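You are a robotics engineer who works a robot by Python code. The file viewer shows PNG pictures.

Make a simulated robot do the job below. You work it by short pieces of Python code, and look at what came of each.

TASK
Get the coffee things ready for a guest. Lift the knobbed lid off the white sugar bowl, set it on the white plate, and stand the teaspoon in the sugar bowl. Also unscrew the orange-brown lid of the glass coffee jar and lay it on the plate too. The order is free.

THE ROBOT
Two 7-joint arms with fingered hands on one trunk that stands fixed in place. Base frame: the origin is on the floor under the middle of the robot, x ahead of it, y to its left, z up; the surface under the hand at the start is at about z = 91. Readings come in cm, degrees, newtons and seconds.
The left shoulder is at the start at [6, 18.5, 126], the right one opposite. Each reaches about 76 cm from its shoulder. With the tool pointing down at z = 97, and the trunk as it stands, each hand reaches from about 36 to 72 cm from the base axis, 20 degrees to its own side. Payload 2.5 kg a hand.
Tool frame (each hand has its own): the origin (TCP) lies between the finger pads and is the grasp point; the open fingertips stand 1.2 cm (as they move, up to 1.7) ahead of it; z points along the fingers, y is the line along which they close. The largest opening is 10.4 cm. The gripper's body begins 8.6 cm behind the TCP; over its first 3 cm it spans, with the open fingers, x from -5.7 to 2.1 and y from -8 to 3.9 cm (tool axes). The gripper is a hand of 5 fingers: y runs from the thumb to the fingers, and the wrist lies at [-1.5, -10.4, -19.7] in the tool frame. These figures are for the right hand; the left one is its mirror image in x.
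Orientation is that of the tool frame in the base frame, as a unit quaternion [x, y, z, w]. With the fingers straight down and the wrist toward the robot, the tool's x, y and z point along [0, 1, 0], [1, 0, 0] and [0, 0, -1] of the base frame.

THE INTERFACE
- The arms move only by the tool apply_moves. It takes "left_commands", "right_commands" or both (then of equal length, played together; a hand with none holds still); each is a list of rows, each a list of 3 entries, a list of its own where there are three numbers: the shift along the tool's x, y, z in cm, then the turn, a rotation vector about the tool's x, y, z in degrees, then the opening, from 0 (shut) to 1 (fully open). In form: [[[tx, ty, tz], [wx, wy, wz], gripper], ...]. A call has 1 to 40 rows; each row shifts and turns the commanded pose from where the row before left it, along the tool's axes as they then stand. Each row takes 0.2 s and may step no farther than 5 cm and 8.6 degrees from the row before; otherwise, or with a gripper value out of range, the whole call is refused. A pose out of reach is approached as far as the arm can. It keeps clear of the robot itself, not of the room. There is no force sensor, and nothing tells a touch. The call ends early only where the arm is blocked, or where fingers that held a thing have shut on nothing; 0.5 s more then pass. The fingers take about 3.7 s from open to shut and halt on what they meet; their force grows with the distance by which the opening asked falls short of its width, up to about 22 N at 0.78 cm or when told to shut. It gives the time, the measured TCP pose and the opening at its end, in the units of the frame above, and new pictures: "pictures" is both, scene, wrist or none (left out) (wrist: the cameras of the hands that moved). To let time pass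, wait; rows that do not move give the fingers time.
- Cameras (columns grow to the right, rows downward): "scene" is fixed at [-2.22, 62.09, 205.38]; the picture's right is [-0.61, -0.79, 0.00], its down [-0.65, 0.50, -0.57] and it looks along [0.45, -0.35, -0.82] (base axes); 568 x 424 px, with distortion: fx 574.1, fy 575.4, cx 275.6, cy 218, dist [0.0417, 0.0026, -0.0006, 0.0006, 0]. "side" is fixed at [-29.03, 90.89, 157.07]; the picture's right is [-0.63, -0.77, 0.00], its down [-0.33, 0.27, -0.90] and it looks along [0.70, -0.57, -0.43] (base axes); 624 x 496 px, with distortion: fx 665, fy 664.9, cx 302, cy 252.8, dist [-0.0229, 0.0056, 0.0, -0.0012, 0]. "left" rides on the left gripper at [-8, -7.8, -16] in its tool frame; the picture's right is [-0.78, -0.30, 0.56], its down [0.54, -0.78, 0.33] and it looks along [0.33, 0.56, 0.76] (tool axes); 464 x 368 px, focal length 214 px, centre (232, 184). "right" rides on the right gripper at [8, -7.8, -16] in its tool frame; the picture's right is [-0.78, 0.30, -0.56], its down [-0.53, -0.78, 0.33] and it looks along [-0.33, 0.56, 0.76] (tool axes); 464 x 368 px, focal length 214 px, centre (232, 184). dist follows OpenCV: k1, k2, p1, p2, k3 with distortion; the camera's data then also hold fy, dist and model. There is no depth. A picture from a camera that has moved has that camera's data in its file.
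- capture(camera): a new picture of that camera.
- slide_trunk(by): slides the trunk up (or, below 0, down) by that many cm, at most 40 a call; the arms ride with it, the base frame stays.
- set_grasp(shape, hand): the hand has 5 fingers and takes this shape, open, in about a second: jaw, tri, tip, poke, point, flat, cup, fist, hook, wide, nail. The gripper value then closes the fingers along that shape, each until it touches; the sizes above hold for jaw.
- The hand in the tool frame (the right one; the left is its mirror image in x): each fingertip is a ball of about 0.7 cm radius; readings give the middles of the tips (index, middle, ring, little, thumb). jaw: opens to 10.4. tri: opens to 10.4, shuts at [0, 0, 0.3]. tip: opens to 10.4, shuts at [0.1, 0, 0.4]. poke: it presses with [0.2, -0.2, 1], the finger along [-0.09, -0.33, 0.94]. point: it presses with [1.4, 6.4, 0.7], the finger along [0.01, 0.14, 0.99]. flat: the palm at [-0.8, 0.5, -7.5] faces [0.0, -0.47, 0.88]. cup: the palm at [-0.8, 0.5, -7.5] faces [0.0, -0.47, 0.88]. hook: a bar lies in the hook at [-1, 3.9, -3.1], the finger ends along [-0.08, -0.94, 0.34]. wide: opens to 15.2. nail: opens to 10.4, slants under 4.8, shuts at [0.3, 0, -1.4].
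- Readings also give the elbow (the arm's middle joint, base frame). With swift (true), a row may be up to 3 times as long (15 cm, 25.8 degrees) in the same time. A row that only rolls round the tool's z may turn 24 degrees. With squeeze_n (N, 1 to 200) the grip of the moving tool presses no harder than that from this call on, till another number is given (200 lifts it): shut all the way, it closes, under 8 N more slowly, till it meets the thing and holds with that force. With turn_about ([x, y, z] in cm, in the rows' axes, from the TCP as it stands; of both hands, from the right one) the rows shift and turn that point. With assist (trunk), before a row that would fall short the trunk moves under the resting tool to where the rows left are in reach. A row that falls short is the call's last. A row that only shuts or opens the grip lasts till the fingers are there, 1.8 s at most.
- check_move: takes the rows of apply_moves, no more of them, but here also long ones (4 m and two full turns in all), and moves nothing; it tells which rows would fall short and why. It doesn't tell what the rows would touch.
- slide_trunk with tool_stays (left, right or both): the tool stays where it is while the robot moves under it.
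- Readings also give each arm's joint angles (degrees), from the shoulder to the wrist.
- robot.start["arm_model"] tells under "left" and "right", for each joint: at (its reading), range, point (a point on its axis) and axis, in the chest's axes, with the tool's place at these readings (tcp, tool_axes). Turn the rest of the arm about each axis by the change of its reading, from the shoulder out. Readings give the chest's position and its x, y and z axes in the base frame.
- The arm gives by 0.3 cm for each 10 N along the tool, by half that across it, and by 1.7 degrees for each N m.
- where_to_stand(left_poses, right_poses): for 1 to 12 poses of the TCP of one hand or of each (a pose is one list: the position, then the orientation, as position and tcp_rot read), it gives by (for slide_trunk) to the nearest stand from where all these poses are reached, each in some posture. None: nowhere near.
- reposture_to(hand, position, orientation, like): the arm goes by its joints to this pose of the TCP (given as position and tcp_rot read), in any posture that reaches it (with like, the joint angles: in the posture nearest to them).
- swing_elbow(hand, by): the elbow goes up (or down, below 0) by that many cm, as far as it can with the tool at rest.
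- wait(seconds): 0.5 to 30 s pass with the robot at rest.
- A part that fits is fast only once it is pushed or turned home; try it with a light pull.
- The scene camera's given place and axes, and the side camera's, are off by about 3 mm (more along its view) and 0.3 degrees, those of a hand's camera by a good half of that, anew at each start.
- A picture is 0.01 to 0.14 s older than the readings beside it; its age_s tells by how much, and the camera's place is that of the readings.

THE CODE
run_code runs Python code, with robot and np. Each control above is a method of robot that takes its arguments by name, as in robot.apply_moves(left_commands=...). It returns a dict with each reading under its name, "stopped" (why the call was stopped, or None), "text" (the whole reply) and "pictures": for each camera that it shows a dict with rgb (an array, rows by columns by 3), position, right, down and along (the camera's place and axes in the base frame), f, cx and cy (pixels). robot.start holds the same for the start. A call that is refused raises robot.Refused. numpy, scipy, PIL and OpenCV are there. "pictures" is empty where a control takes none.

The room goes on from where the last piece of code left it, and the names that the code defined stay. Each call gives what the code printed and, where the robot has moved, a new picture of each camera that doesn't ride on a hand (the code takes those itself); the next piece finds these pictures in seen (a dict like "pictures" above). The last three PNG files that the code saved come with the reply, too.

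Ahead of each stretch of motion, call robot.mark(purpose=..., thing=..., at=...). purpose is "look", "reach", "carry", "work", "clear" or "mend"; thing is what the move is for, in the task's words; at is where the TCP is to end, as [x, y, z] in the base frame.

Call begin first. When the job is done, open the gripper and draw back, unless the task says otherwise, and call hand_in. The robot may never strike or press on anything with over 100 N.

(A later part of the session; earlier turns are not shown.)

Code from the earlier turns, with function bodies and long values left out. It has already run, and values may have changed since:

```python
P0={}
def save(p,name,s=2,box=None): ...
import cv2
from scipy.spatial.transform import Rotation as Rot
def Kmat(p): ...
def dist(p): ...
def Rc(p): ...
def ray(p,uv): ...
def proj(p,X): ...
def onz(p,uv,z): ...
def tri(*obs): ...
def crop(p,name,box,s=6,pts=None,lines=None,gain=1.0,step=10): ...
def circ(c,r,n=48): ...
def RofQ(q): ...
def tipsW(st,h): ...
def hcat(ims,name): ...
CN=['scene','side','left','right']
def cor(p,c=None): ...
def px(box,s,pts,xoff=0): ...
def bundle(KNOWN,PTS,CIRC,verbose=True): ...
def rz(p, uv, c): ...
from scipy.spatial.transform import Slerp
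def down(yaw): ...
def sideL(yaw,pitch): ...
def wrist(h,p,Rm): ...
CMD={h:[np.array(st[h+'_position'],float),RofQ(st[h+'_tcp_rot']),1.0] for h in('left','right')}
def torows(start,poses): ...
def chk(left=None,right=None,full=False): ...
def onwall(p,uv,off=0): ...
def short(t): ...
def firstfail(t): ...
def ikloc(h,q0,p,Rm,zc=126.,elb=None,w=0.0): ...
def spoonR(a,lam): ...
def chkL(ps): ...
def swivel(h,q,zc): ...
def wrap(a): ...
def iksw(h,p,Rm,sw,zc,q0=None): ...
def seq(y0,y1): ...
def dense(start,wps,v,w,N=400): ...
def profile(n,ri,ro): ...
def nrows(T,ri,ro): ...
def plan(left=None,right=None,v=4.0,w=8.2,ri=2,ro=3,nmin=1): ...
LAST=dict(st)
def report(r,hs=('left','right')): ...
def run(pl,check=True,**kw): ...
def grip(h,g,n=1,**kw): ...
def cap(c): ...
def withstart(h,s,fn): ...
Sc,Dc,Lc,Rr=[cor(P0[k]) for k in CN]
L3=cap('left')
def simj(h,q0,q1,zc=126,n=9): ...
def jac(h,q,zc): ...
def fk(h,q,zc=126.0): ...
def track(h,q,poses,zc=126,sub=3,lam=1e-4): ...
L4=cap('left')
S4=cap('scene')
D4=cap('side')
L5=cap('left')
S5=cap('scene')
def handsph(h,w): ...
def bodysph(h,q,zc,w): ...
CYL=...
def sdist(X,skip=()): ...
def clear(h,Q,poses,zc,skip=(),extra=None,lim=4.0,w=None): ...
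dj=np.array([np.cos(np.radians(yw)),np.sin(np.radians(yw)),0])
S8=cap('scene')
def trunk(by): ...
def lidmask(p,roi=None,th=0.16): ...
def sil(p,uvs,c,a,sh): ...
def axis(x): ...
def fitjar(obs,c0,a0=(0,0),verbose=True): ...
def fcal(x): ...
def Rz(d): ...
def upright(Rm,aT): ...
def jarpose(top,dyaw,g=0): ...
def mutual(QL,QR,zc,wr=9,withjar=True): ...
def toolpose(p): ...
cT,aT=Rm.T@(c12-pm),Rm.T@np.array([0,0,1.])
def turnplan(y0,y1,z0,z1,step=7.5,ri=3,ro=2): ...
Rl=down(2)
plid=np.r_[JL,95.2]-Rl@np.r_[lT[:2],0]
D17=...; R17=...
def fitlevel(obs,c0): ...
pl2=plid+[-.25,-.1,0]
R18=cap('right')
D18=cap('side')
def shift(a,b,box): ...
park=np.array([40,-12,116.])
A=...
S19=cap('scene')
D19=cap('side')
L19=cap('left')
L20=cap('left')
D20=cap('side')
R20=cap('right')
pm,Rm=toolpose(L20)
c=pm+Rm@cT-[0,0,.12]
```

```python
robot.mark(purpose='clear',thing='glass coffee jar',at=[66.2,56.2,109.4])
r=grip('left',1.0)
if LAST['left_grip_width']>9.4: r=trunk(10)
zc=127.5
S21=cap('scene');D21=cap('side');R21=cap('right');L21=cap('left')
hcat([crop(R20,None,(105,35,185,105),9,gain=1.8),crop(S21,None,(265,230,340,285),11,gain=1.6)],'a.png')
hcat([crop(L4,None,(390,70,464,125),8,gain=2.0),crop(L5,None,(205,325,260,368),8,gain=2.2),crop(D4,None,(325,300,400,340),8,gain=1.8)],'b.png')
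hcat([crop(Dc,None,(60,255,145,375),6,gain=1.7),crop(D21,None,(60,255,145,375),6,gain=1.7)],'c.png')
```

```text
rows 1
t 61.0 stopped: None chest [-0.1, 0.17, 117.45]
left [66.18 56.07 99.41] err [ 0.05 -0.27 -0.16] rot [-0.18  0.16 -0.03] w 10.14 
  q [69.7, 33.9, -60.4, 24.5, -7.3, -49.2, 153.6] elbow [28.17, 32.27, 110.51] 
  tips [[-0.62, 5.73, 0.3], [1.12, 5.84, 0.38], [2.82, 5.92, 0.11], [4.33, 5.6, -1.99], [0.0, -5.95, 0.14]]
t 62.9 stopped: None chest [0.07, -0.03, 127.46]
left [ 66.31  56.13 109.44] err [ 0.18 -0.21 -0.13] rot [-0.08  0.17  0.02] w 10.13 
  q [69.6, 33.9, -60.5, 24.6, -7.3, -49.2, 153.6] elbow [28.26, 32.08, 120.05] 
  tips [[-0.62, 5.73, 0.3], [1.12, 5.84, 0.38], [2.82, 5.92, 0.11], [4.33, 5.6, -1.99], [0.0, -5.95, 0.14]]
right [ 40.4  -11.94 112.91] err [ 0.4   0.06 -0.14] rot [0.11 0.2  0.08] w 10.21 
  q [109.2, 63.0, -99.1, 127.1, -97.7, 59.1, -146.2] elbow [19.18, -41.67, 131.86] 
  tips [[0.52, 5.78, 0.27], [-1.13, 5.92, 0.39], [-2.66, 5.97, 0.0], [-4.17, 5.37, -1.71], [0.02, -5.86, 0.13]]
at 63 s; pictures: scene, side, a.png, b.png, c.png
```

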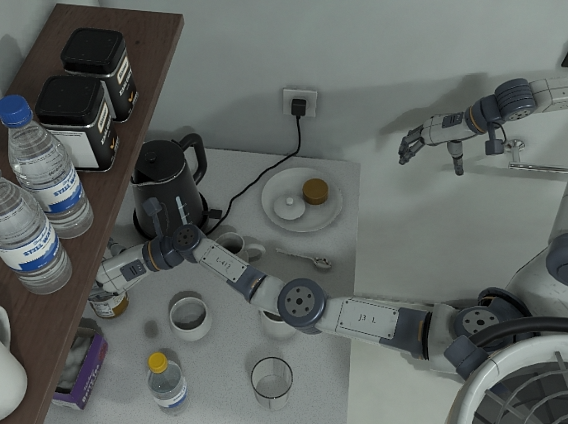

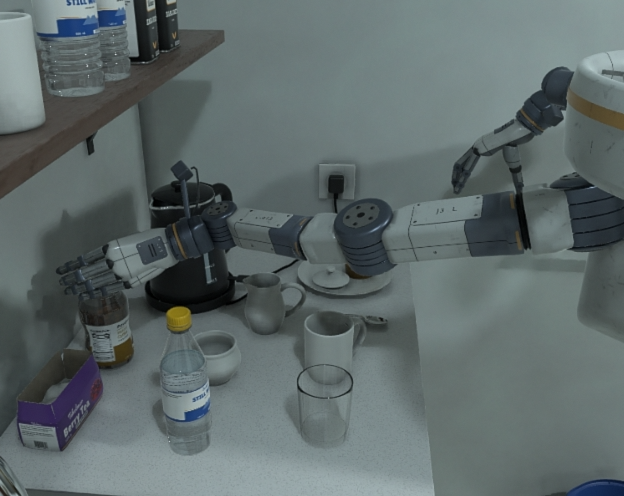

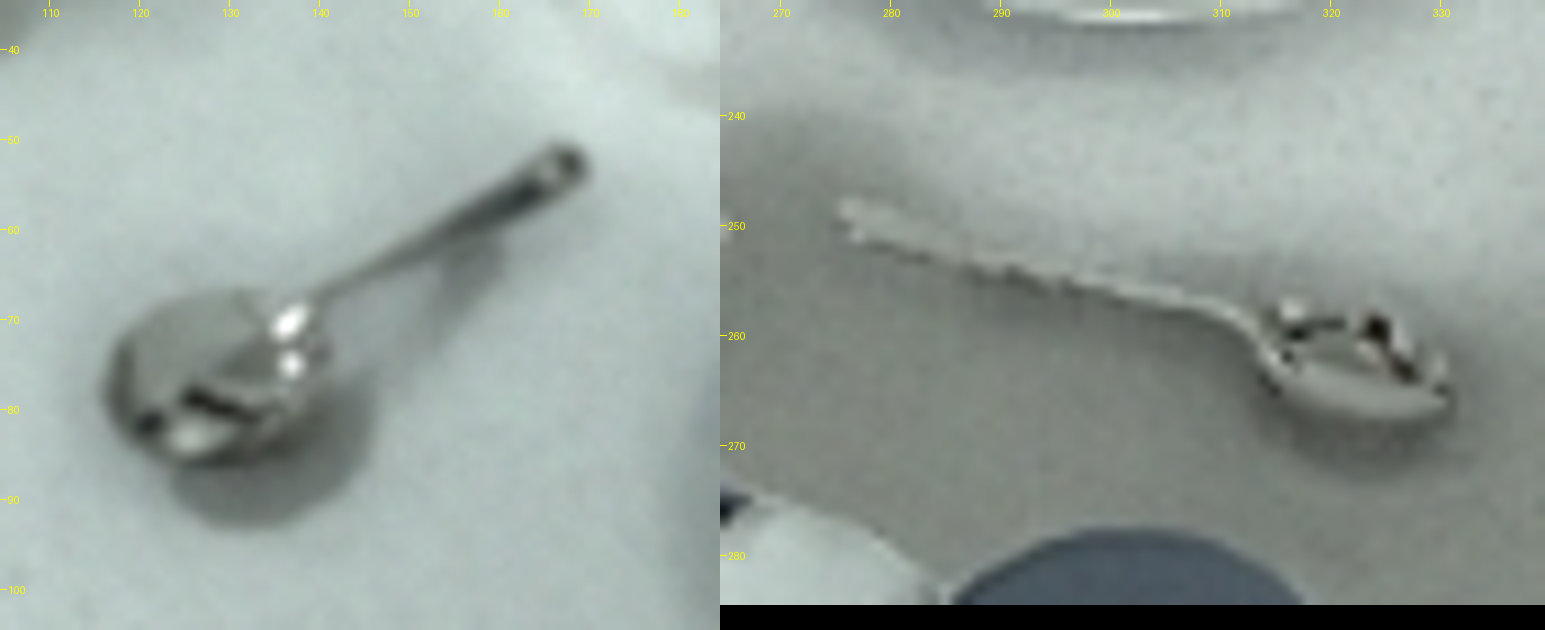

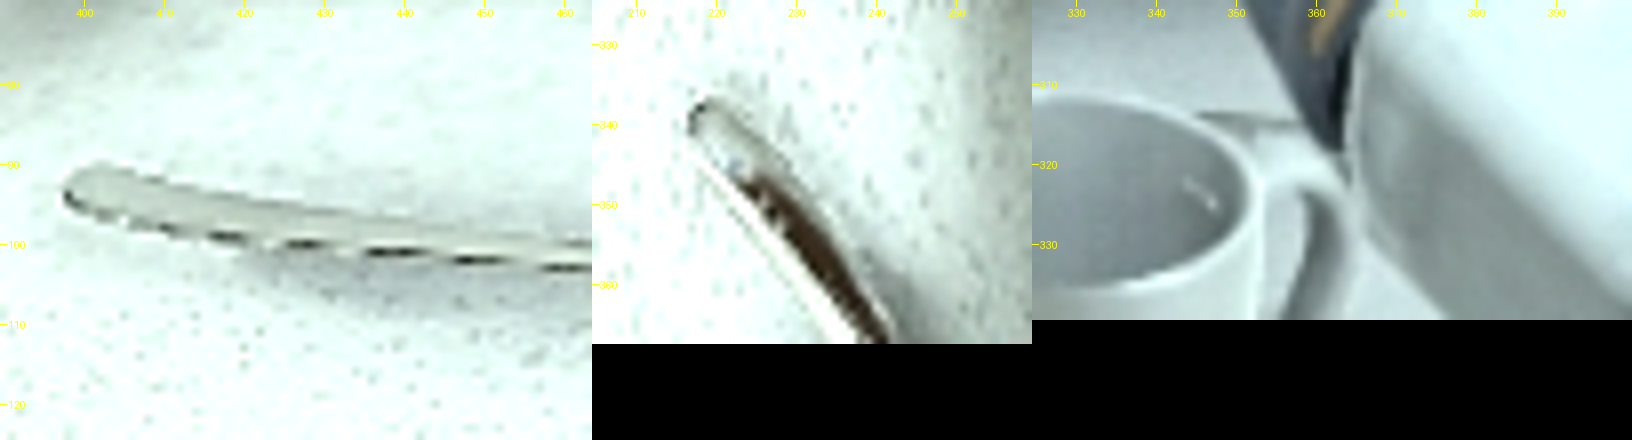

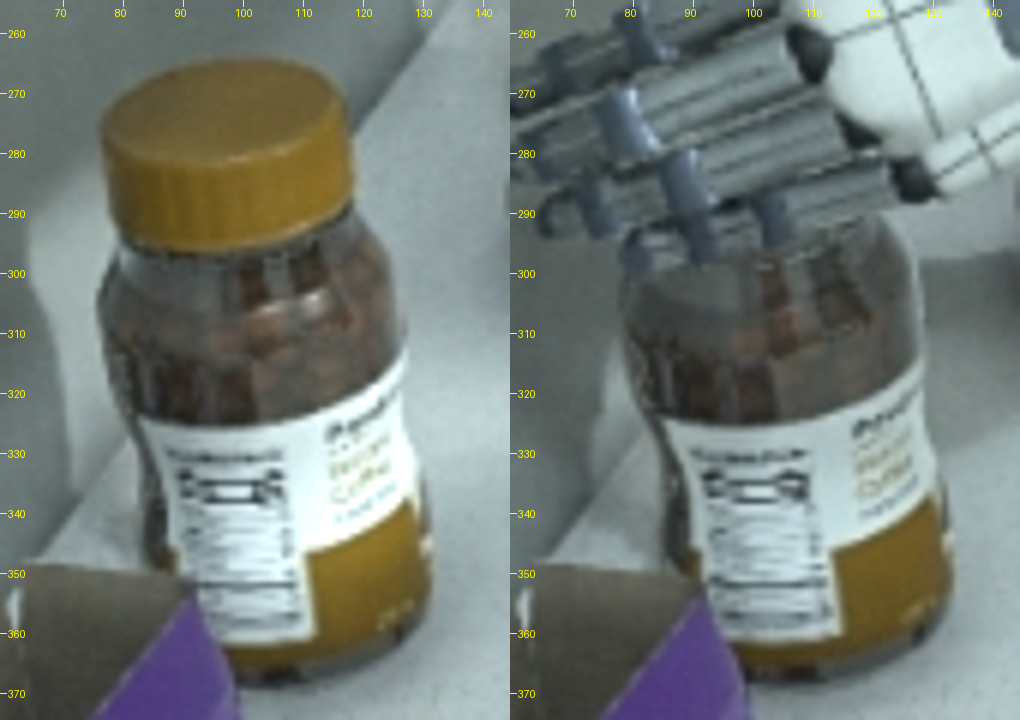

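```python
Sc,Dc,Lc,Rr=[cor(P0[k]) for k in CN]
E,_=e=tri((Sc,(274.6,248.6)),(Lc,(354.6,129.1)),(Rr,(117.7,186.6)),(L4,(397.7,92.3)),(L5,(217.2,337.7)),(R20,(169.3,51.6)));print(e)
T,_=e=tri((Sc,(331.3,265.5)),(Lc,(428.2,141.8)),(Rr,(116.3,250.2)),(R20,(116.5,80.5)));print(e)
su=(T-E)*[1,1,0];su/=np.linalg.norm(su);sn=np.array([-su[1],su[0],0]);print(np.degrees(np.arctan2(su[1],su[0])),sn)
def onpl(p,uv):
    o,d=ray(p,uv);X=o+d*((E-o)@sn)/(d@sn);return round(float((X-E)@su),2),round(float(X[2]),2)
print('L4',[onpl(L4,uv) for uv in px((390,70),8,[(100,192),(150,204),(200,217),(250,225),(320,233),(400,240),(480,247),(580,256)])])
print('L0',[onpl(Lc,uv) for uv in px((340,110),10,[(180,199),(250,212),(330,227),(420,239),(505,250),(590,264),(620,272),(750,305),(885,322)])])
print('S',[onpl(S21,uv) for uv in px((265,230),11,[(860,220),(920,242),(1000,263),(1080,282),(1160,299),(1220,311),(1255,333),(1350,368),(1445,398)],720)])
print('R20',[onpl(R20,uv) for uv in px((105,35),9,[(565,166),(500,203),(440,238),(380,270),(320,300),(295,320)])])
print('L5',[onpl(L5,uv) for uv in px((205,325),8,[(710,122),(760,180),(810,242),(870,332)],592)])
BC=np.array([50.03,44.72])
hcat([crop(S21,None,(160,285,220,345),10,gain=1.7,lines=[circ([*BC,97.45],3.85),circ([*BC,97.45],3.45)]),crop(S5,None,(160,285,220,345),10,gain=2.2,lines=[circ([*BC,91.5],2.8)])],'a.png')
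crop(L3,'b.png',(255,190,325,280),10,gain=2.5,lines=[circ([*BC,97.45],3.5),circ([*BC,91.5],2.8)])
```

```text
(array([54.78, 18.61, 91.1 ]), [0.07, 0.1, 0.09, 0.06, 0.15, 0.05])
(array([42.51, 11.59, 92.52]), [0.07, 0.15, 0.02, 0.17])
-150.22495509462408 [ 0.49659596 -0.86798183  0.        ]
L4 [(0.59, 91.17), (1.36, 91.16), (2.11, 91.13), (2.83, 91.23), (3.77, 91.42), (4.78, 91.68), (5.73, 91.93), (6.84, 92.21)]
L0 [(0.68, 91.08), (2.3, 91.26), (4.05, 91.44), (5.93, 91.85), (7.6, 92.23), (9.17, 92.47), (9.71, 92.42), (11.97, 92.31), (14.09, 92.85)]
S [(0.74, 91.17), (2.13, 91.13), (3.95, 91.42), (5.76, 91.78), (7.55, 92.22), (8.87, 92.58), (9.67, 92.2), (11.78, 92.13), (13.87, 92.26)]
R20 [(0.53, 90.98), (2.99, 91.22), (5.07, 91.4), (7.05, 91.65), (8.9, 91.95), (9.56, 91.85)]
L5 [(0.12, 91.06), (1.04, 90.98), (1.97, 90.96), (3.15, 91.12)]
at 63 s; pictures: a.png, b.png
```

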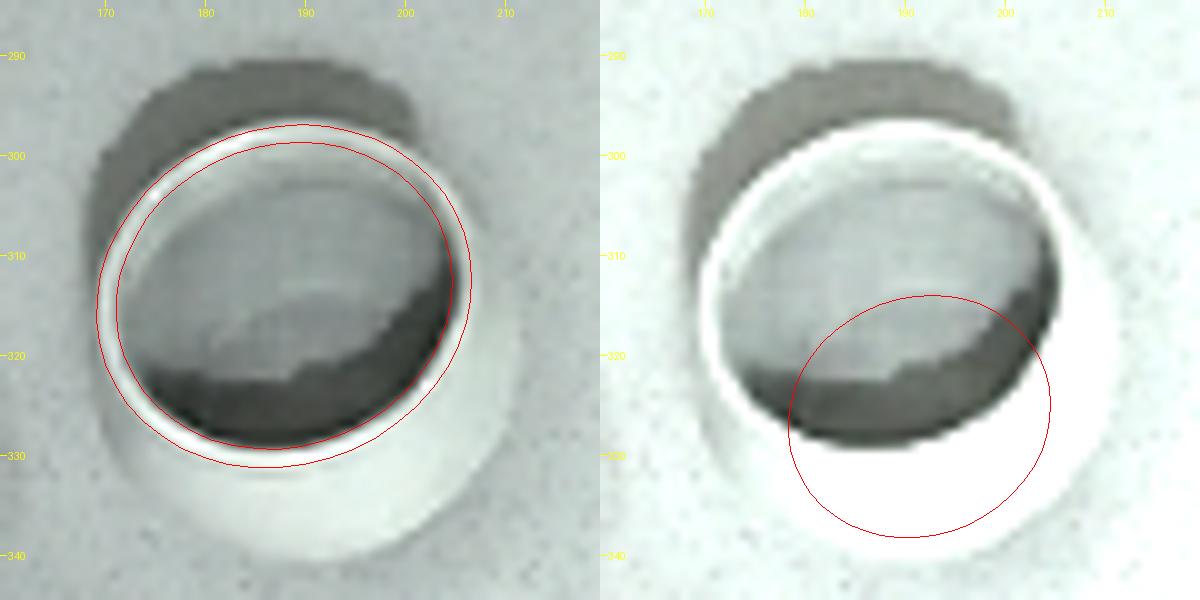

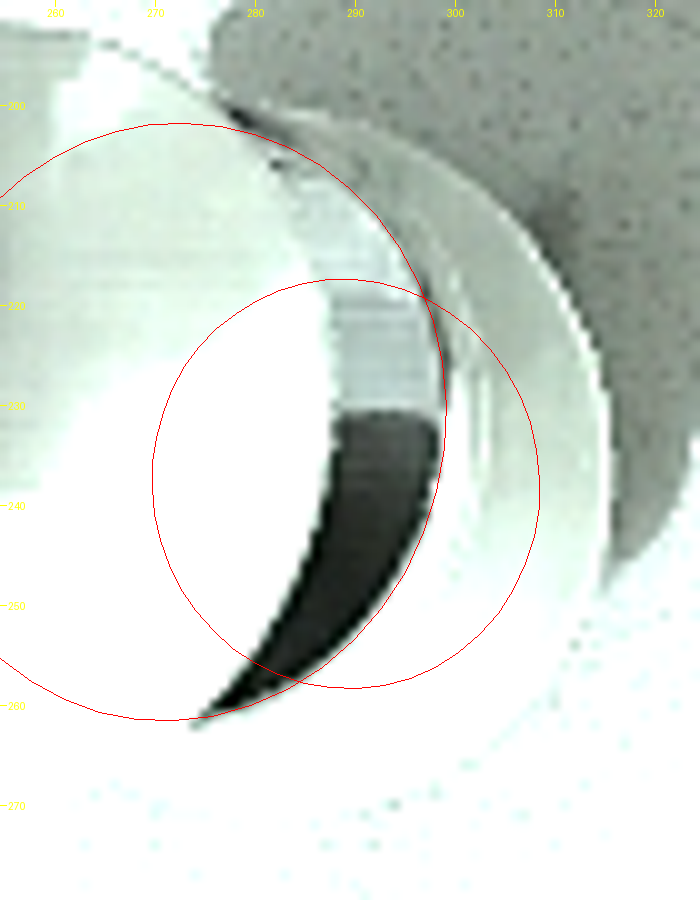

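```python
jh=tri((Dc,(303,294)),(Lc,(336.5,131.5)),(S8,(263.5,250)),(L4,(364,90)));print('jug handle outer',jh)
mh=tri((Dc,(363,333)),(Lc,(387,183.5)),(Rr,(38,245)));print('mug handle',mh)
JC=np.array([56.65,29.25,0]);hu=(jh[0]-JC)*[1,1,0];hu/=np.linalg.norm(hu);hn=np.array([-hu[1],hu[0],0])
def onv(p,uv,P,n):
    o,d=ray(p,uv);return (o+d*((P-o)@n)/(d@n)).round(1)
HP=[onv(Dc,uv,JC,hn) for uv in px((230,230),4,[(210,228),(245,220),(280,235),(294,265),(280,300),(240,330)])];print(HP)
print([onv(L4,uv,JC,hn) for uv in px((0,0),2,[(655,168),(685,161),(715,166),(729,185),(718,208)])])
crop(S21,'a.png',(205,220,345,310),8,gain=1.5,pts=HP)
crop(S4,'b.png',(205,220,345,310),8,gain=1.5,pts=HP,lines=[circ([56.65,29.25,101.2],3),circ([56.65,29.25,94.5],3.7)])
```

```text
jug handle outer (array([52.79, 23.24, 97.68]), [0.16, 0.08, 0.1, 0.01])
mug handle (array([38.11, 22.42, 96.3 ]), [0.04, 0.09, 0.06])
[array([54.9, 26.6, 99.5]), array([54.1, 25.2, 99.8]), array([53.2, 23.9, 99. ]), array([52.9, 23.4, 97.4]), array([53.2, 23.9, 95.6]), array([54.2, 25.5, 94.1])]
[array([54.8, 26.3, 99.8]), array([53.9, 24.9, 99.9]), array([53.1, 23.7, 99.1]), array([52.8, 23.3, 97.4]), array([53.2, 23.9, 95.3])]
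at 63 s; pictures: a.png, b.png
```

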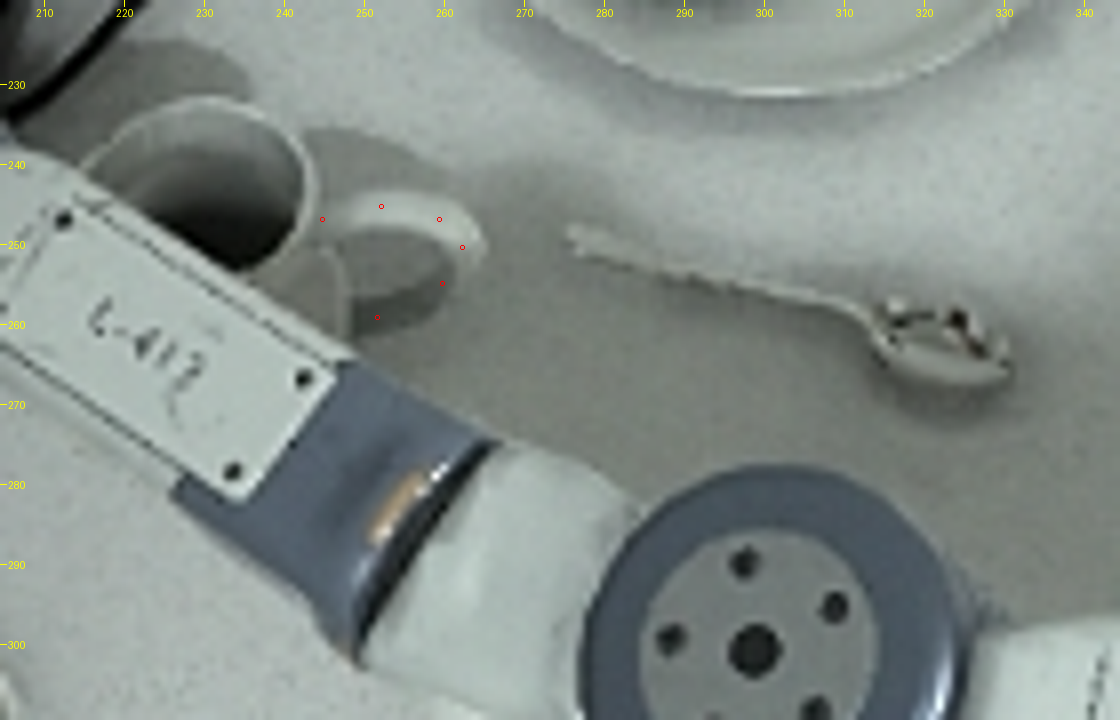

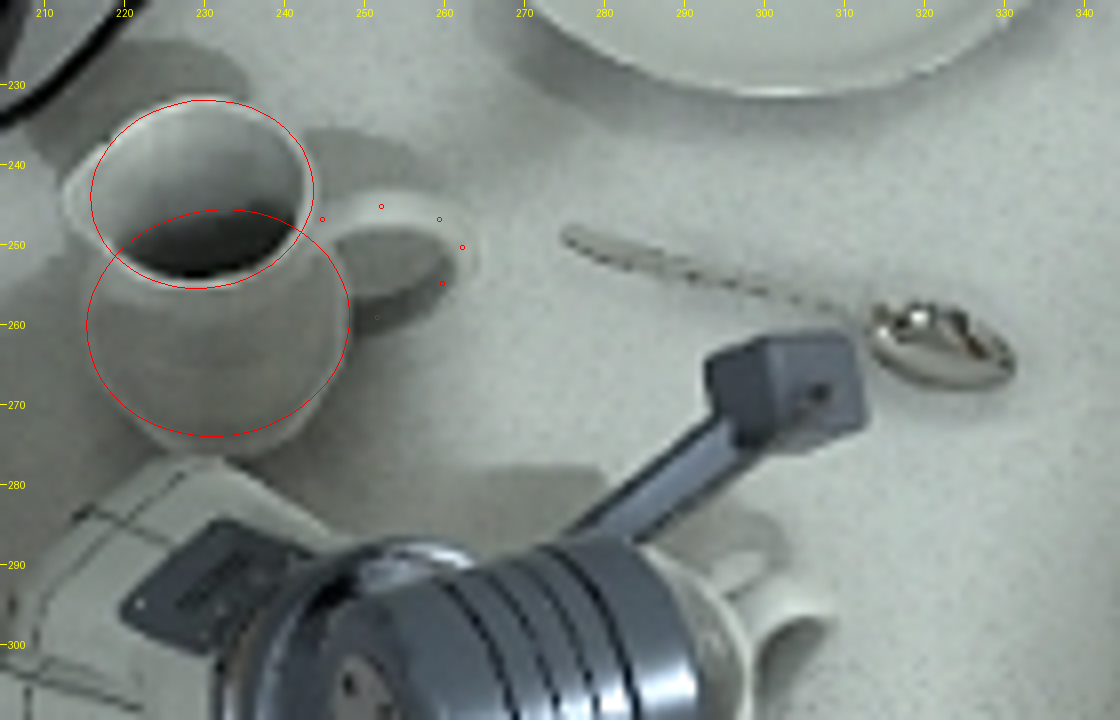

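```python
del CYL['jughandle'],CYL['mughandle'];CYL['jug']=(56.65,29.25,3.15,101.3);CYL['jugbelly']=(56.65,29.25,3.75,97);CYL['jarlid']=(65.7,55.7,3.0,107.3);CYL['jl']=(61,1.1,3.25,94.3)
for i,(x,y,z) in enumerate([(52.85,23.35,98.3),(53.15,23.8,99.5),(54,25.05,100.3)]): CYL['jh%d'%i]=(x,y,.6,z)
CYL['mh']=(38.2,23,1.0,99);CYL['mh2']=(38.4,24.5,1.0,100)
qL=np.array(LAST['left_joint angles']);Rs=down(-60.2);s0_=4.0;G=E+su*s0_
print(G,Rs[:,0],su)
back=(CMD['left'][0]-dj*5+[0,-1,3.2],CMD['left'][1],1)
mid=Slerp([0,1],Rot.from_matrix([back[1],Rs]))(.5).as_matrix();print('geodesic mid',mid.round(2),np.degrees(Rot.from_matrix(back[1].T@Rs).magnitude()))
hov=np.r_[G[:2],94.0]+0.3*Rs[:,0]
P1=plan(left=[back],ri=1,ro=1)['left']
P2=withstart('left',back,lambda:plan(left=[([54,30,112],mid,.6),(hov+[0,-.5,6.5],down(-45),.25),(hov,Rs,.2)],ri=1))['left']
Q=track('left',qL,P1+P2,zc);print(len(P1),len(P2),Q[-1].round(0),Q[:,1].max(),clear('left',Q,P1+P2,zc),firstfail(chk(left=P1+P2)))
gp=[(np.r_[hov[:2],90.4],Rs,.2)];Qg=track('left',Q[-1],gp,zc,sub=8);print('grasp',clear('left',Qg,gp,zc,skip=('counter',)))
tipT=np.array([-0.3-10.1,0,-1.0-1.1])
spS=np.array([[-.3+4-s,0,z,r] for s,z,r in[(0,-.7,.5),(7,-1.7,.4),(12,-1.6,1.5),(13.3,-1.9,.8)]])
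for lam in (18,24):
  for a in (35,45,55,65):
    Ri=spoonR(a,lam);av=np.array([np.cos(np.radians(a)),np.sin(np.radians(a)),0]);pi_=np.r_[BC,91.7]+.3*av-Ri@tipT
    P3=withstart('left',gp[0],lambda:plan(left=[(hov+[0,0,6],Rs,0),(hov+[0,3,18],spoonR(31,70),0),(pi_+[0,-5,15],spoonR(a-3,lam+10),0),(pi_+[0,0,8],Ri,0),(pi_,Ri,0)]))['left']
    Q3=track('left',Qg[-1],P3,zc)
    print(lam,a,len(P3),pi_.round(1),Q3[-1].round(0),Q3[:,1].max().round(),clear('left',Q3[6:],P3[6:],zc),firstfail(chk(left=(P1+P2)[2::3]+gp+P3)))
```

```text
[51.30807269 16.62361616 91.1       ] [0.86776545 0.49697396 0.        ] [-0.86798183 -0.49659596  0.        ]
geodesic mid [[-0.12  0.78  0.61]
 [ 0.91  0.33 -0.25]
 [-0.4   0.53 -0.75]] 168.27641472378323
3 24 [ 66.  47. -81.  74. 102. -48. -44.] 82.53062122686079 {'jarlid': (2.8, 'thumb', 0), 'jh0': (3.2, 'thumb', 26), 'jh1': (3.4, 'thumb', 26), 'counter': (1.8, 'finger', 26), 'jh2': (3.6, 'palm', 26)} None
grasp {'jug': (3.0, 'flange', 0), 'slid': (3.2, 'finger', 0), 'jh0': (1.2, 'palm', 0), 'jh1': (0.8, 'palm', 0), 'jh2': (1.6, 'flange', 0)}
18 35 19 [ 54.5  47.9 100.9] [ 61.  78. -97.  80.  86.  22. -75.] 89.0 {'glass': (1.1, 'camera', 12), 'bottle': (3.2, 'wrist', 12), 'bowl': (2.3, 'finger', 12)} None
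18 45 20 [ 53.9  48.6 100.9] [ 53.  78. -87.  86. -56. -24.  67.] 89.0 {'glass': (0.2, 'camera', 13), 'bowl': (2.3, 'finger', 13)} None
18 55 20 [ 53.2  49.2 100.9] [ 58.  77. -92.  90. -33. -35.  50.] 87.0 {'glass': (0.9, 'camera', 13), 'mug': (3.5, 'camera', 13), 'bowl': (2.3, 'finger', 13)} None
18 65 20 [ 52.4  49.7 100.9] [ 60.  74. -94.  92. -21. -48.  42.] 84.0 {'mug': (0.7, 'camera', 11), 'glass': (2.8, 'camera', 13), 'bowl': (2.3, 'finger', 13)} None
24 35 19 [ 55.3  48.4 100.3] [  15.   68.  -28.   75.  141.   -9. -147.] 86.0 {'bottletop': (2.8, 'wrist', 11), 'bottle': (2.1, 'wrist', 12), 'glass': (1.8, 'camera', 11), 'bowl': (2.1, 'finger', 12)} None
24 45 20 [ 54.6  49.3 100.3] [ 32.  76. -57.  82. -40. -11.  49.] 87.0 {'glass': (0.8, 'camera', 12), 'bowl': (2.1, 'finger', 13)} None
24 55 20 [ 53.7  50.  100.3] [ 56.  77. -86.  87. -25. -27.  44.] 86.0 {'glass': (1.2, 'camera', 12), 'bowl': (2.1, 'finger', 13), 'mug': (3.9, 'camera', 12)} None
24 65 20 [ 52.8  50.6 100.3] [ 61.  74. -92.  89. -14. -40.  39.] 83.0 {'mug': (1.3, 'camera', 13), 'glass': (2.8, 'camera', 12), 'bowl': (2.1, 'finger', 13)} None
at 63 s; pictures: scene, side
```

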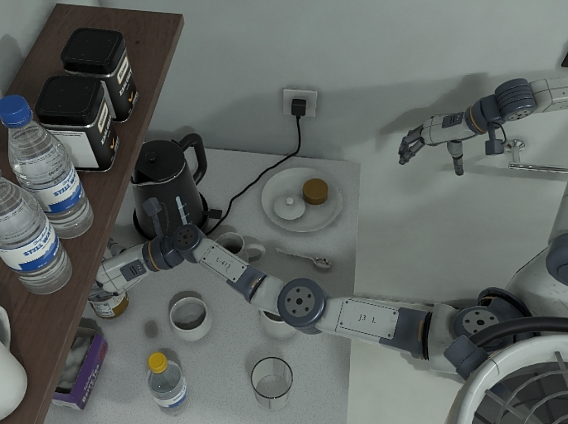

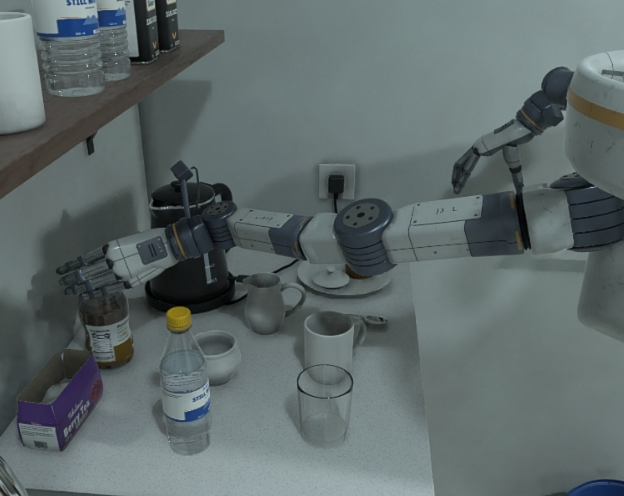

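```python
robot.mark(purpose='reach',thing='teaspoon',at=[float(hov[0]),float(hov[1]),90.5])
back=(CMD['left'][0]-dj*4.5+[0,-1.5,3.4],CMD['left'][1],1)
r=run(plan(left=[back],ri=1,ro=1))
r=robot.set_grasp(shape='nail',hand='left');report(r,['left'])
D22=cap('side');L22=cap('left')
hcat([crop(D22,None,(60,180,260,330),4,gain=1.7,pts=tipsW(LAST,'left'),step=20),crop(L22,None,(130,120,310,330),3,gain=1.6,step=20)],'a.png')
```

```text
rows 3
t 63.9 stopped: None chest [0.06, -0.04, 127.46]
left [ 62.02  53.   112.92] err [ 0.11 -0.3  -0.05] rot [0.01 0.18 0.08] w 10.13 
  q [61.0, 50.4, -56.5, 64.4, -2.1, -71.7, 150.5] elbow [22.76, 38.34, 119.68] 
  tips [[-0.62, 5.73, 0.3], [1.12, 5.84, 0.38], [2.77, 5.98, 0.19], [4.33, 5.6, -1.99], [0.0, -5.95, 0.14]]
t 64.8 stopped: None chest [0.06, -0.04, 127.46]
left [ 62.03  53.   112.93] err [ 0.12 -0.3  -0.04] rot [-0.12  0.17 -0.13] w 10.42 
  q [61.0, 50.4, -56.5, 64.4, -2.1, -71.6, 150.5] elbow [22.76, 38.34, 119.68] 
  tips [[0.05, 5.92, 0.19], [0.95, -0.44, -4.22], [2.54, -0.72, -5.25], [3.54, -0.84, -5.84], [0.08, -6.01, 0.22]]
at 65 s; pictures: scene, side, a.png
```

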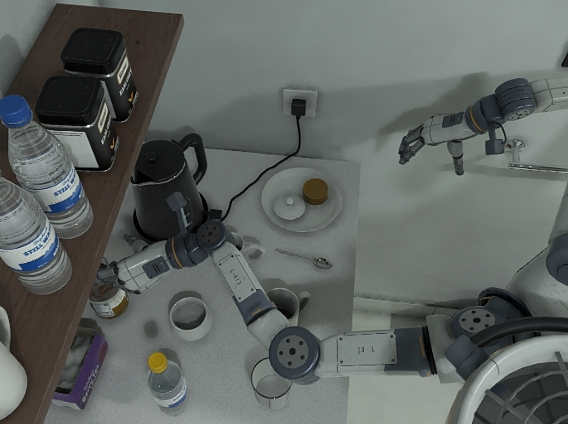

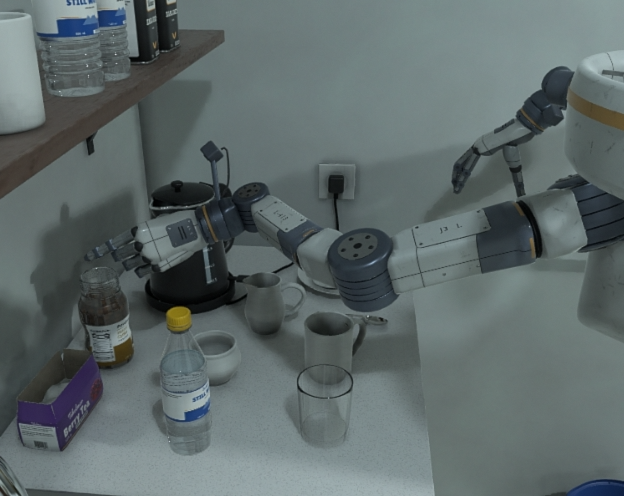

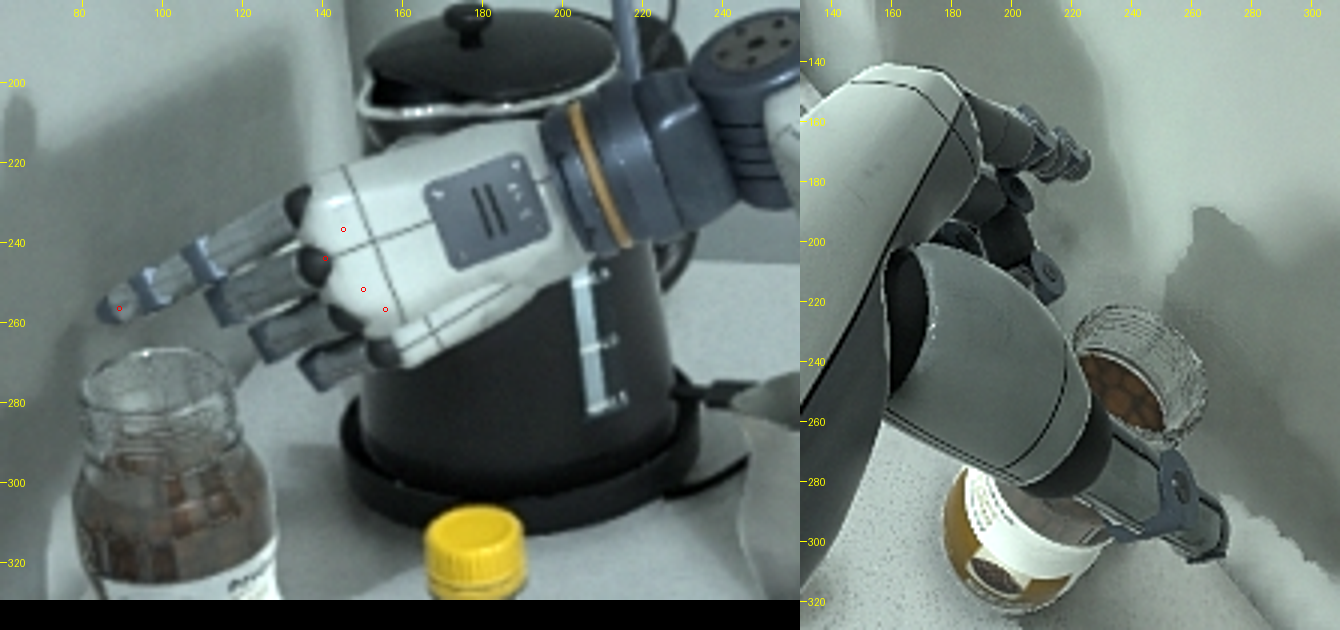

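```python
s0_=4.2;G=E+su*s0_;hov=np.r_[G[:2],92.8]+0.15*Rs[:,0]
qL=np.array(LAST['left_joint angles'])
P2=plan(left=[([53.5,29,112],mid,.55),(hov+[-.3,-.6,7],down(-46),.22),(hov,Rs,.2)],ri=2,ro=4)
Q=track('left',qL,P2['left'],zc);print(Q[:,1].max(),clear('left',Q,P2['left'],zc))
r=run(P2)
if r:
    L23=cap('left');R23=cap('right');D23=cap('side');S23=cap('scene');tp=tipsW(LAST,'left');print(tp.round(2))
    SP=np.array([E+su*s+[0,0,z-E[2]] for s,z in[(0,91.1),(2,91.13),(4,91.42),(5.8,91.8),(7.5,92.2),(9,92.5),(9.7,92.3),(14.1,92.5)]])
    crop(L23,'a.png',(180,150,380,290),6,gain=1.6,pts=np.r_[tp,SP])
    hcat([crop(R23,None,(70,30,200,160),5,gain=1.8,pts=tp),crop(D23,None,(255,235,395,345),6,gain=1.7,pts=tp)],'b.png')
```

```text
82.26561925884813 {'counter': (0.6, 'finger', 24), 'jh0': (3.2, 'thumb', 24), 'jh1': (2.6, 'palm', 24), 'jh2': (3.0, 'palm', 24)}
rows 25
t 70.2 stopped: None chest [0.07, -0.04, 127.42]
left [51.05 16.45 92.92] err [-0.21 -0.15  0.12] rot [-0.03  0.11 -0.14] w 2.15 
  q [64.4, 46.4, -80.5, 74.8, 101.1, -46.9, -44.5] elbow [24.16, 36.72, 118.67] 
  tips [[-0.32, 1.84, -1.36], [0.9, -0.38, -4.67], [2.55, -0.72, -5.54], [3.68, -0.71, -6.22], [-0.22, -1.86, -1.46]]
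[[51.68 14.69 94.28]
 [51.65 17.23 97.59]
 [52.92 18.34 98.46]
 [53.91 18.89 99.13]
 [49.94 17.96 94.38]]
at 70 s; pictures: scene, side, a.png, b.png
```

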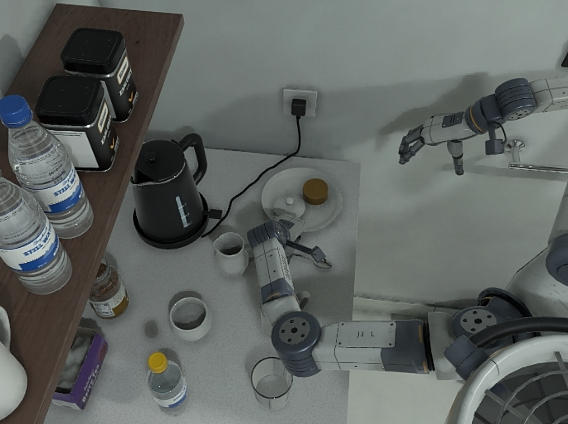

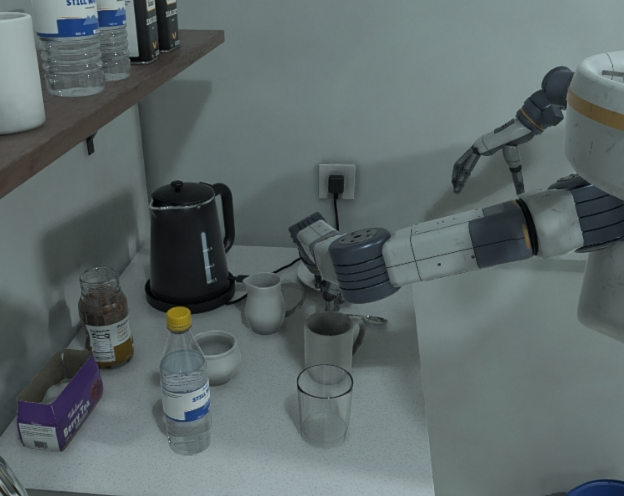

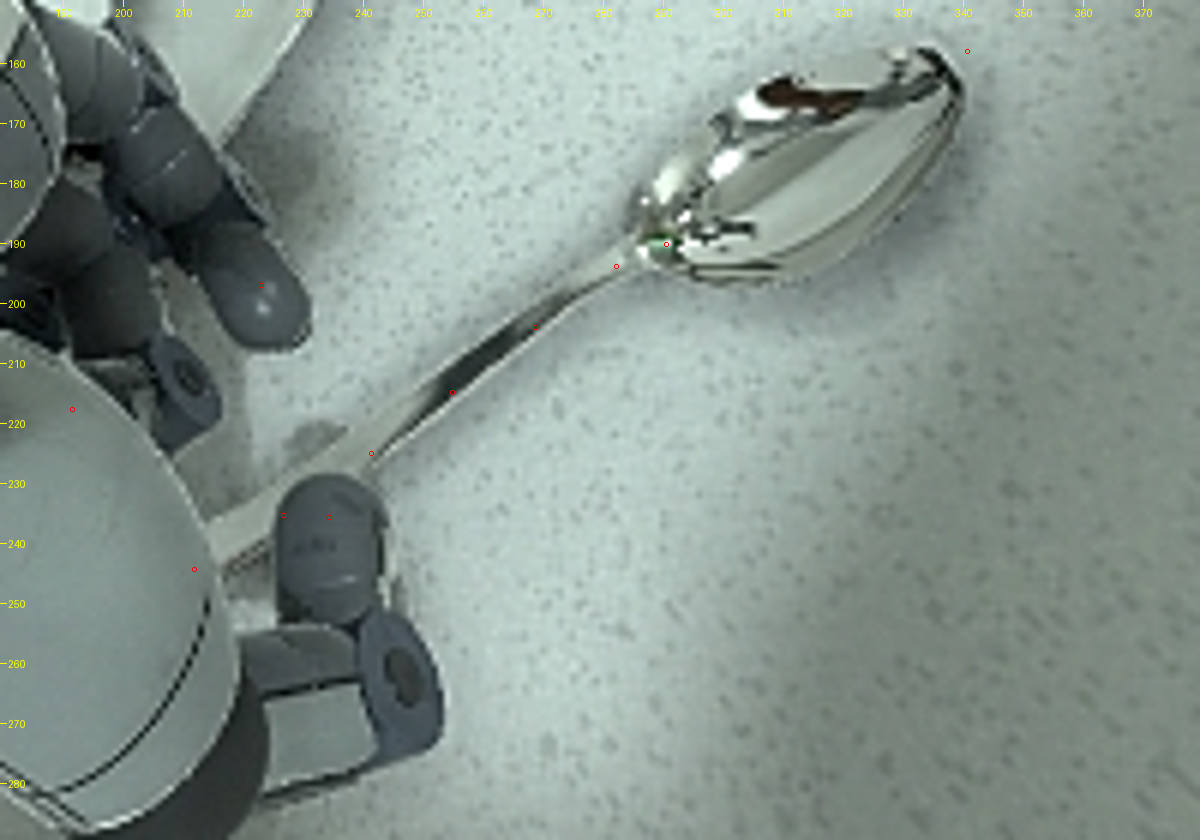

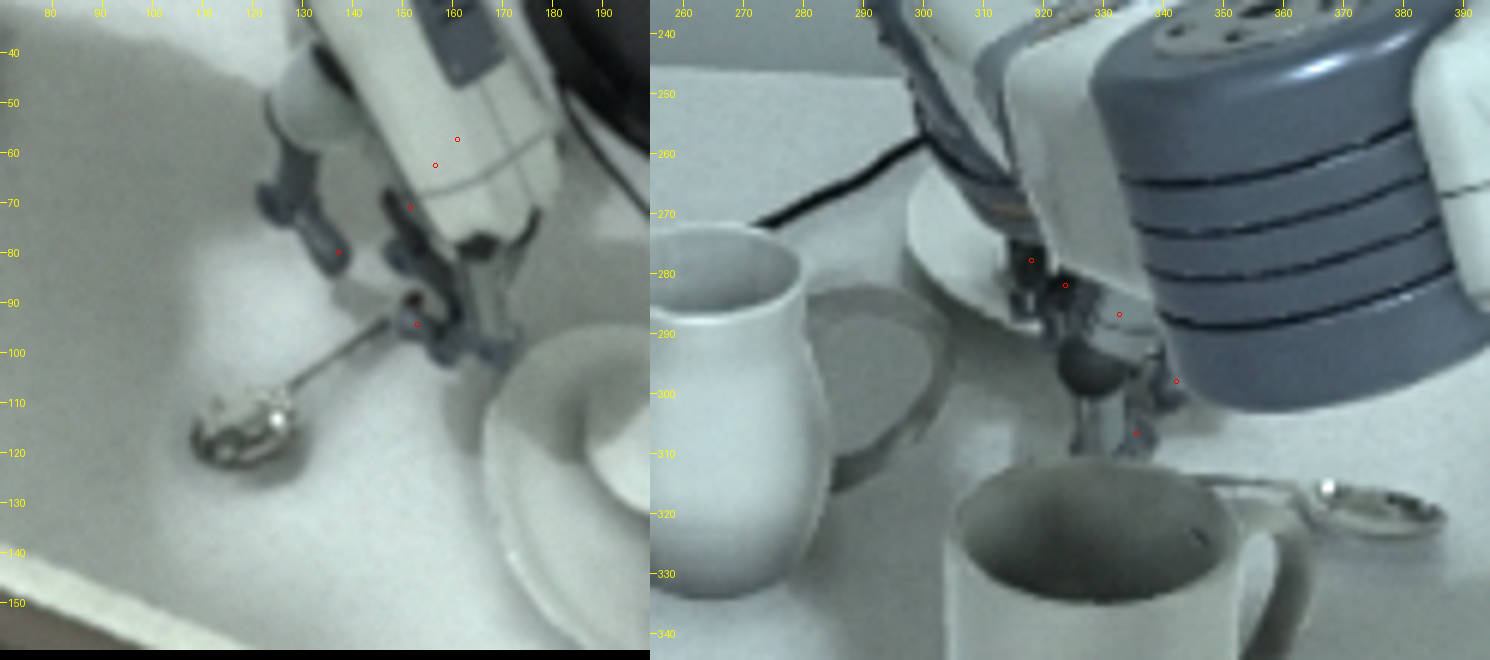

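```python
pm,Rm=toolpose(L23)
for uv,z in zip(px((180,150),6,[(240,530),(355,447),(447,385),(540,318)]),(91.1,91.42,91.8,92.2)): print((Rm.T@(onz(L23,uv,z)-pm)).round(2))
Xs=Rm.T@(onz(L23,px((180,150),6,[(355,447)])[0],91.42)-pm);print(pm)
gp=hov+Rs[:,0]*0.5+Rs[:,1]*float(np.clip(Xs[1],-.3,.3));gp[2]=90.2;print(gp)
pl=plan(left=[(gp,Rs,.2)],v=1.1,ri=1,ro=2)
r=run(pl)
L24=cap('left');R24=cap('right');tp=tipsW(LAST,'left');print(tp.round(2))
r=grip('left',0.0,squeeze_n=5)
L25=cap('left');R25=cap('right');D25=cap('side')
hcat([crop(L24,None,(190,130,370,270),4,gain=1.7),crop(L25,None,(190,130,370,270),4,gain=1.7)],'a.png')
hcat([crop(R25,None,(95,60,185,140),7,gain=1.8),crop(D25,None,(255,235,395,345),6,gain=1.7)],'b.png')
```

```text
[3.2  0.17 1.56]
[0.51 0.24 1.24]
[-1.48  0.16  0.87]
[-3.34  0.12  0.47]
[51.05911346 16.48273884 92.66511328]
[51.81973436 16.6356846  90.2       ]
rows 4
t 71.5 stopped: None chest [0.02, -0.04, 127.43]
left [51.93 16.49 90.2 ] err [ 0.11 -0.15  0.  ] rot [-0.08 -0.14 -0.14] w 2.19 
  q [61.5, 42.7, -79.3, 67.9, 102.6, -45.9, -49.9] elbow [24.96, 35.51, 117.62] 
  tips [[-0.34, 1.71, -1.38], [0.9, -0.38, -4.67], [2.55, -0.72, -5.54], [3.68, -0.71, -6.22], [-0.22, -1.86, -1.46]]
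[[52.48 14.84 91.58]
 [52.51 17.27 94.87]
 [53.78 18.39 95.74]
 [54.76 18.94 96.42]
 [50.81 18.   91.66]]
rows 1
t 73.2 stopped: None chest [0.04, -0.05, 127.42]
left [51.8  16.53 90.31] err [-0.02 -0.11  0.11] rot [-0.19 -0.17 -0.14] w 0.55 
  q [61.5, 42.6, -79.3, 67.8, 102.6, -45.8, -49.9] elbow [24.83, 35.12, 117.81] 
  tips [[-0.39, 0.77, -1.49], [0.84, -0.47, -5.19], [2.51, -0.68, -6.15], [3.59, -0.7, -6.65], [-0.23, -1.08, -1.59]]
at 73 s; pictures: scene, side, a.png, b.png
```

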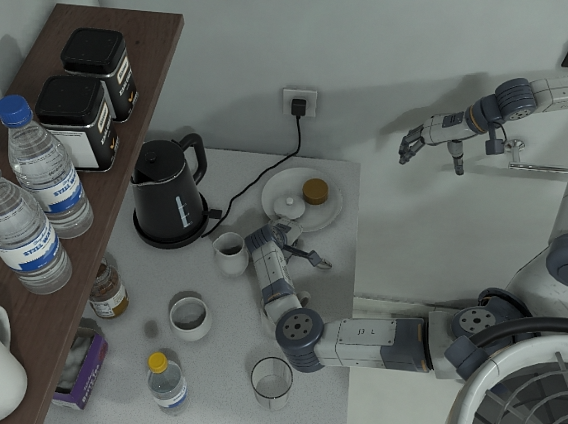

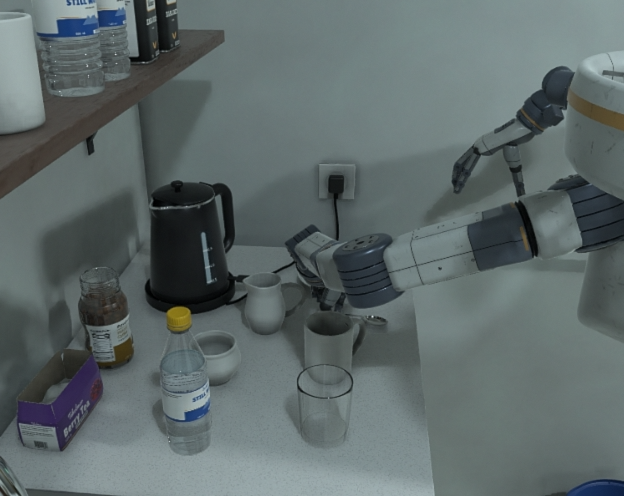

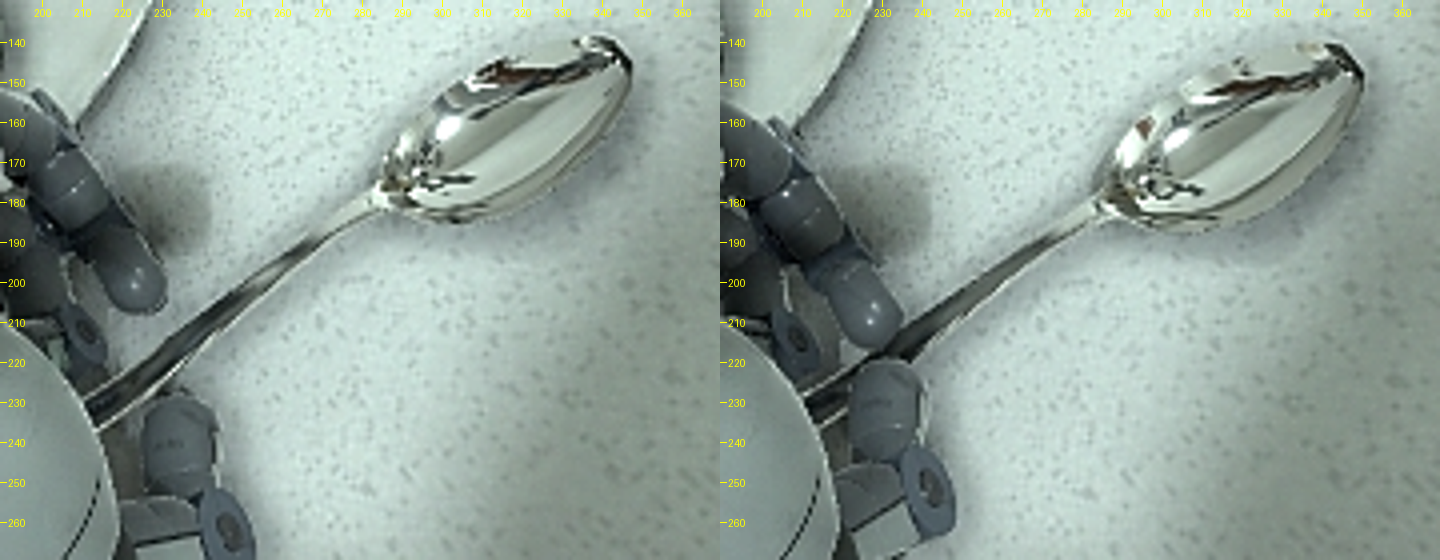

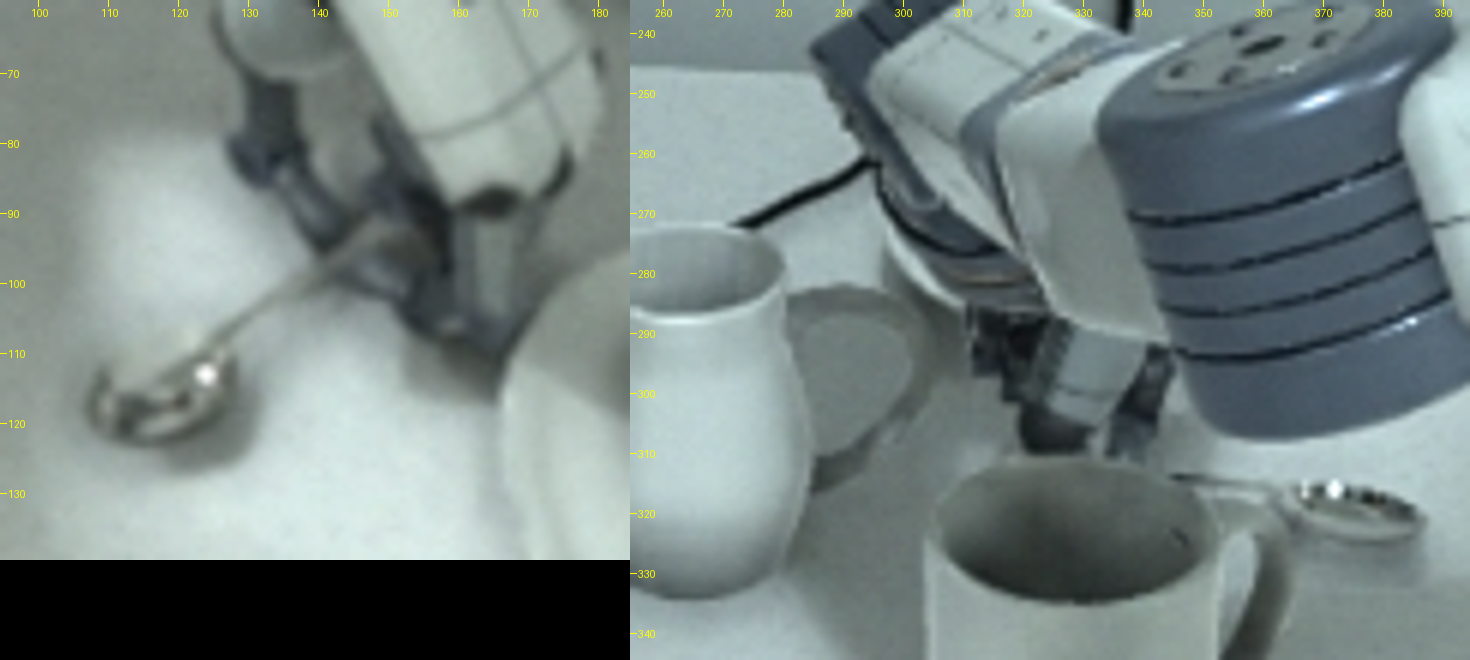

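```python
robot.mark(purpose='carry',thing='teaspoon',at=[53,49,101])
r=run({'left':[(gp+[0,0,z],Rs,0) for z in (.5,1.3,2.1,2.9,3.7,4.5)]})
L26=cap('left');R26=cap('right');D26=cap('side');S26=cap('scene')
hcat([crop(L25,None,(190,120,370,270),4,gain=1.7),crop(L26,None,(190,120,370,270),4,gain=1.7)],'a.png')
hcat([crop(R26,None,(95,40,185,140),7,gain=1.8),crop(D26,None,(300,255,400,345),7,gain=1.7)],'b.png')
```

```text
rows 6
t 74.8 stopped: None chest [0.03, -0.05, 127.45]
left [51.89 16.4  94.47] err [ 0.07 -0.24 -0.23] rot [ 0.11  0.03 -0.25] w 0.31 
  q [66.6, 46.1, -80.5, 74.5, 101.5, -48.7, -43.7] elbow [24.5, 36.78, 119.92] 
  tips [[-0.35, 0.6, -1.51], [0.82, -0.32, -5.72], [2.5, -0.56, -6.37], [3.72, -0.64, -6.94], [-0.21, -0.95, -1.43]]
at 75 s; pictures: scene, side, a.png, b.png
```

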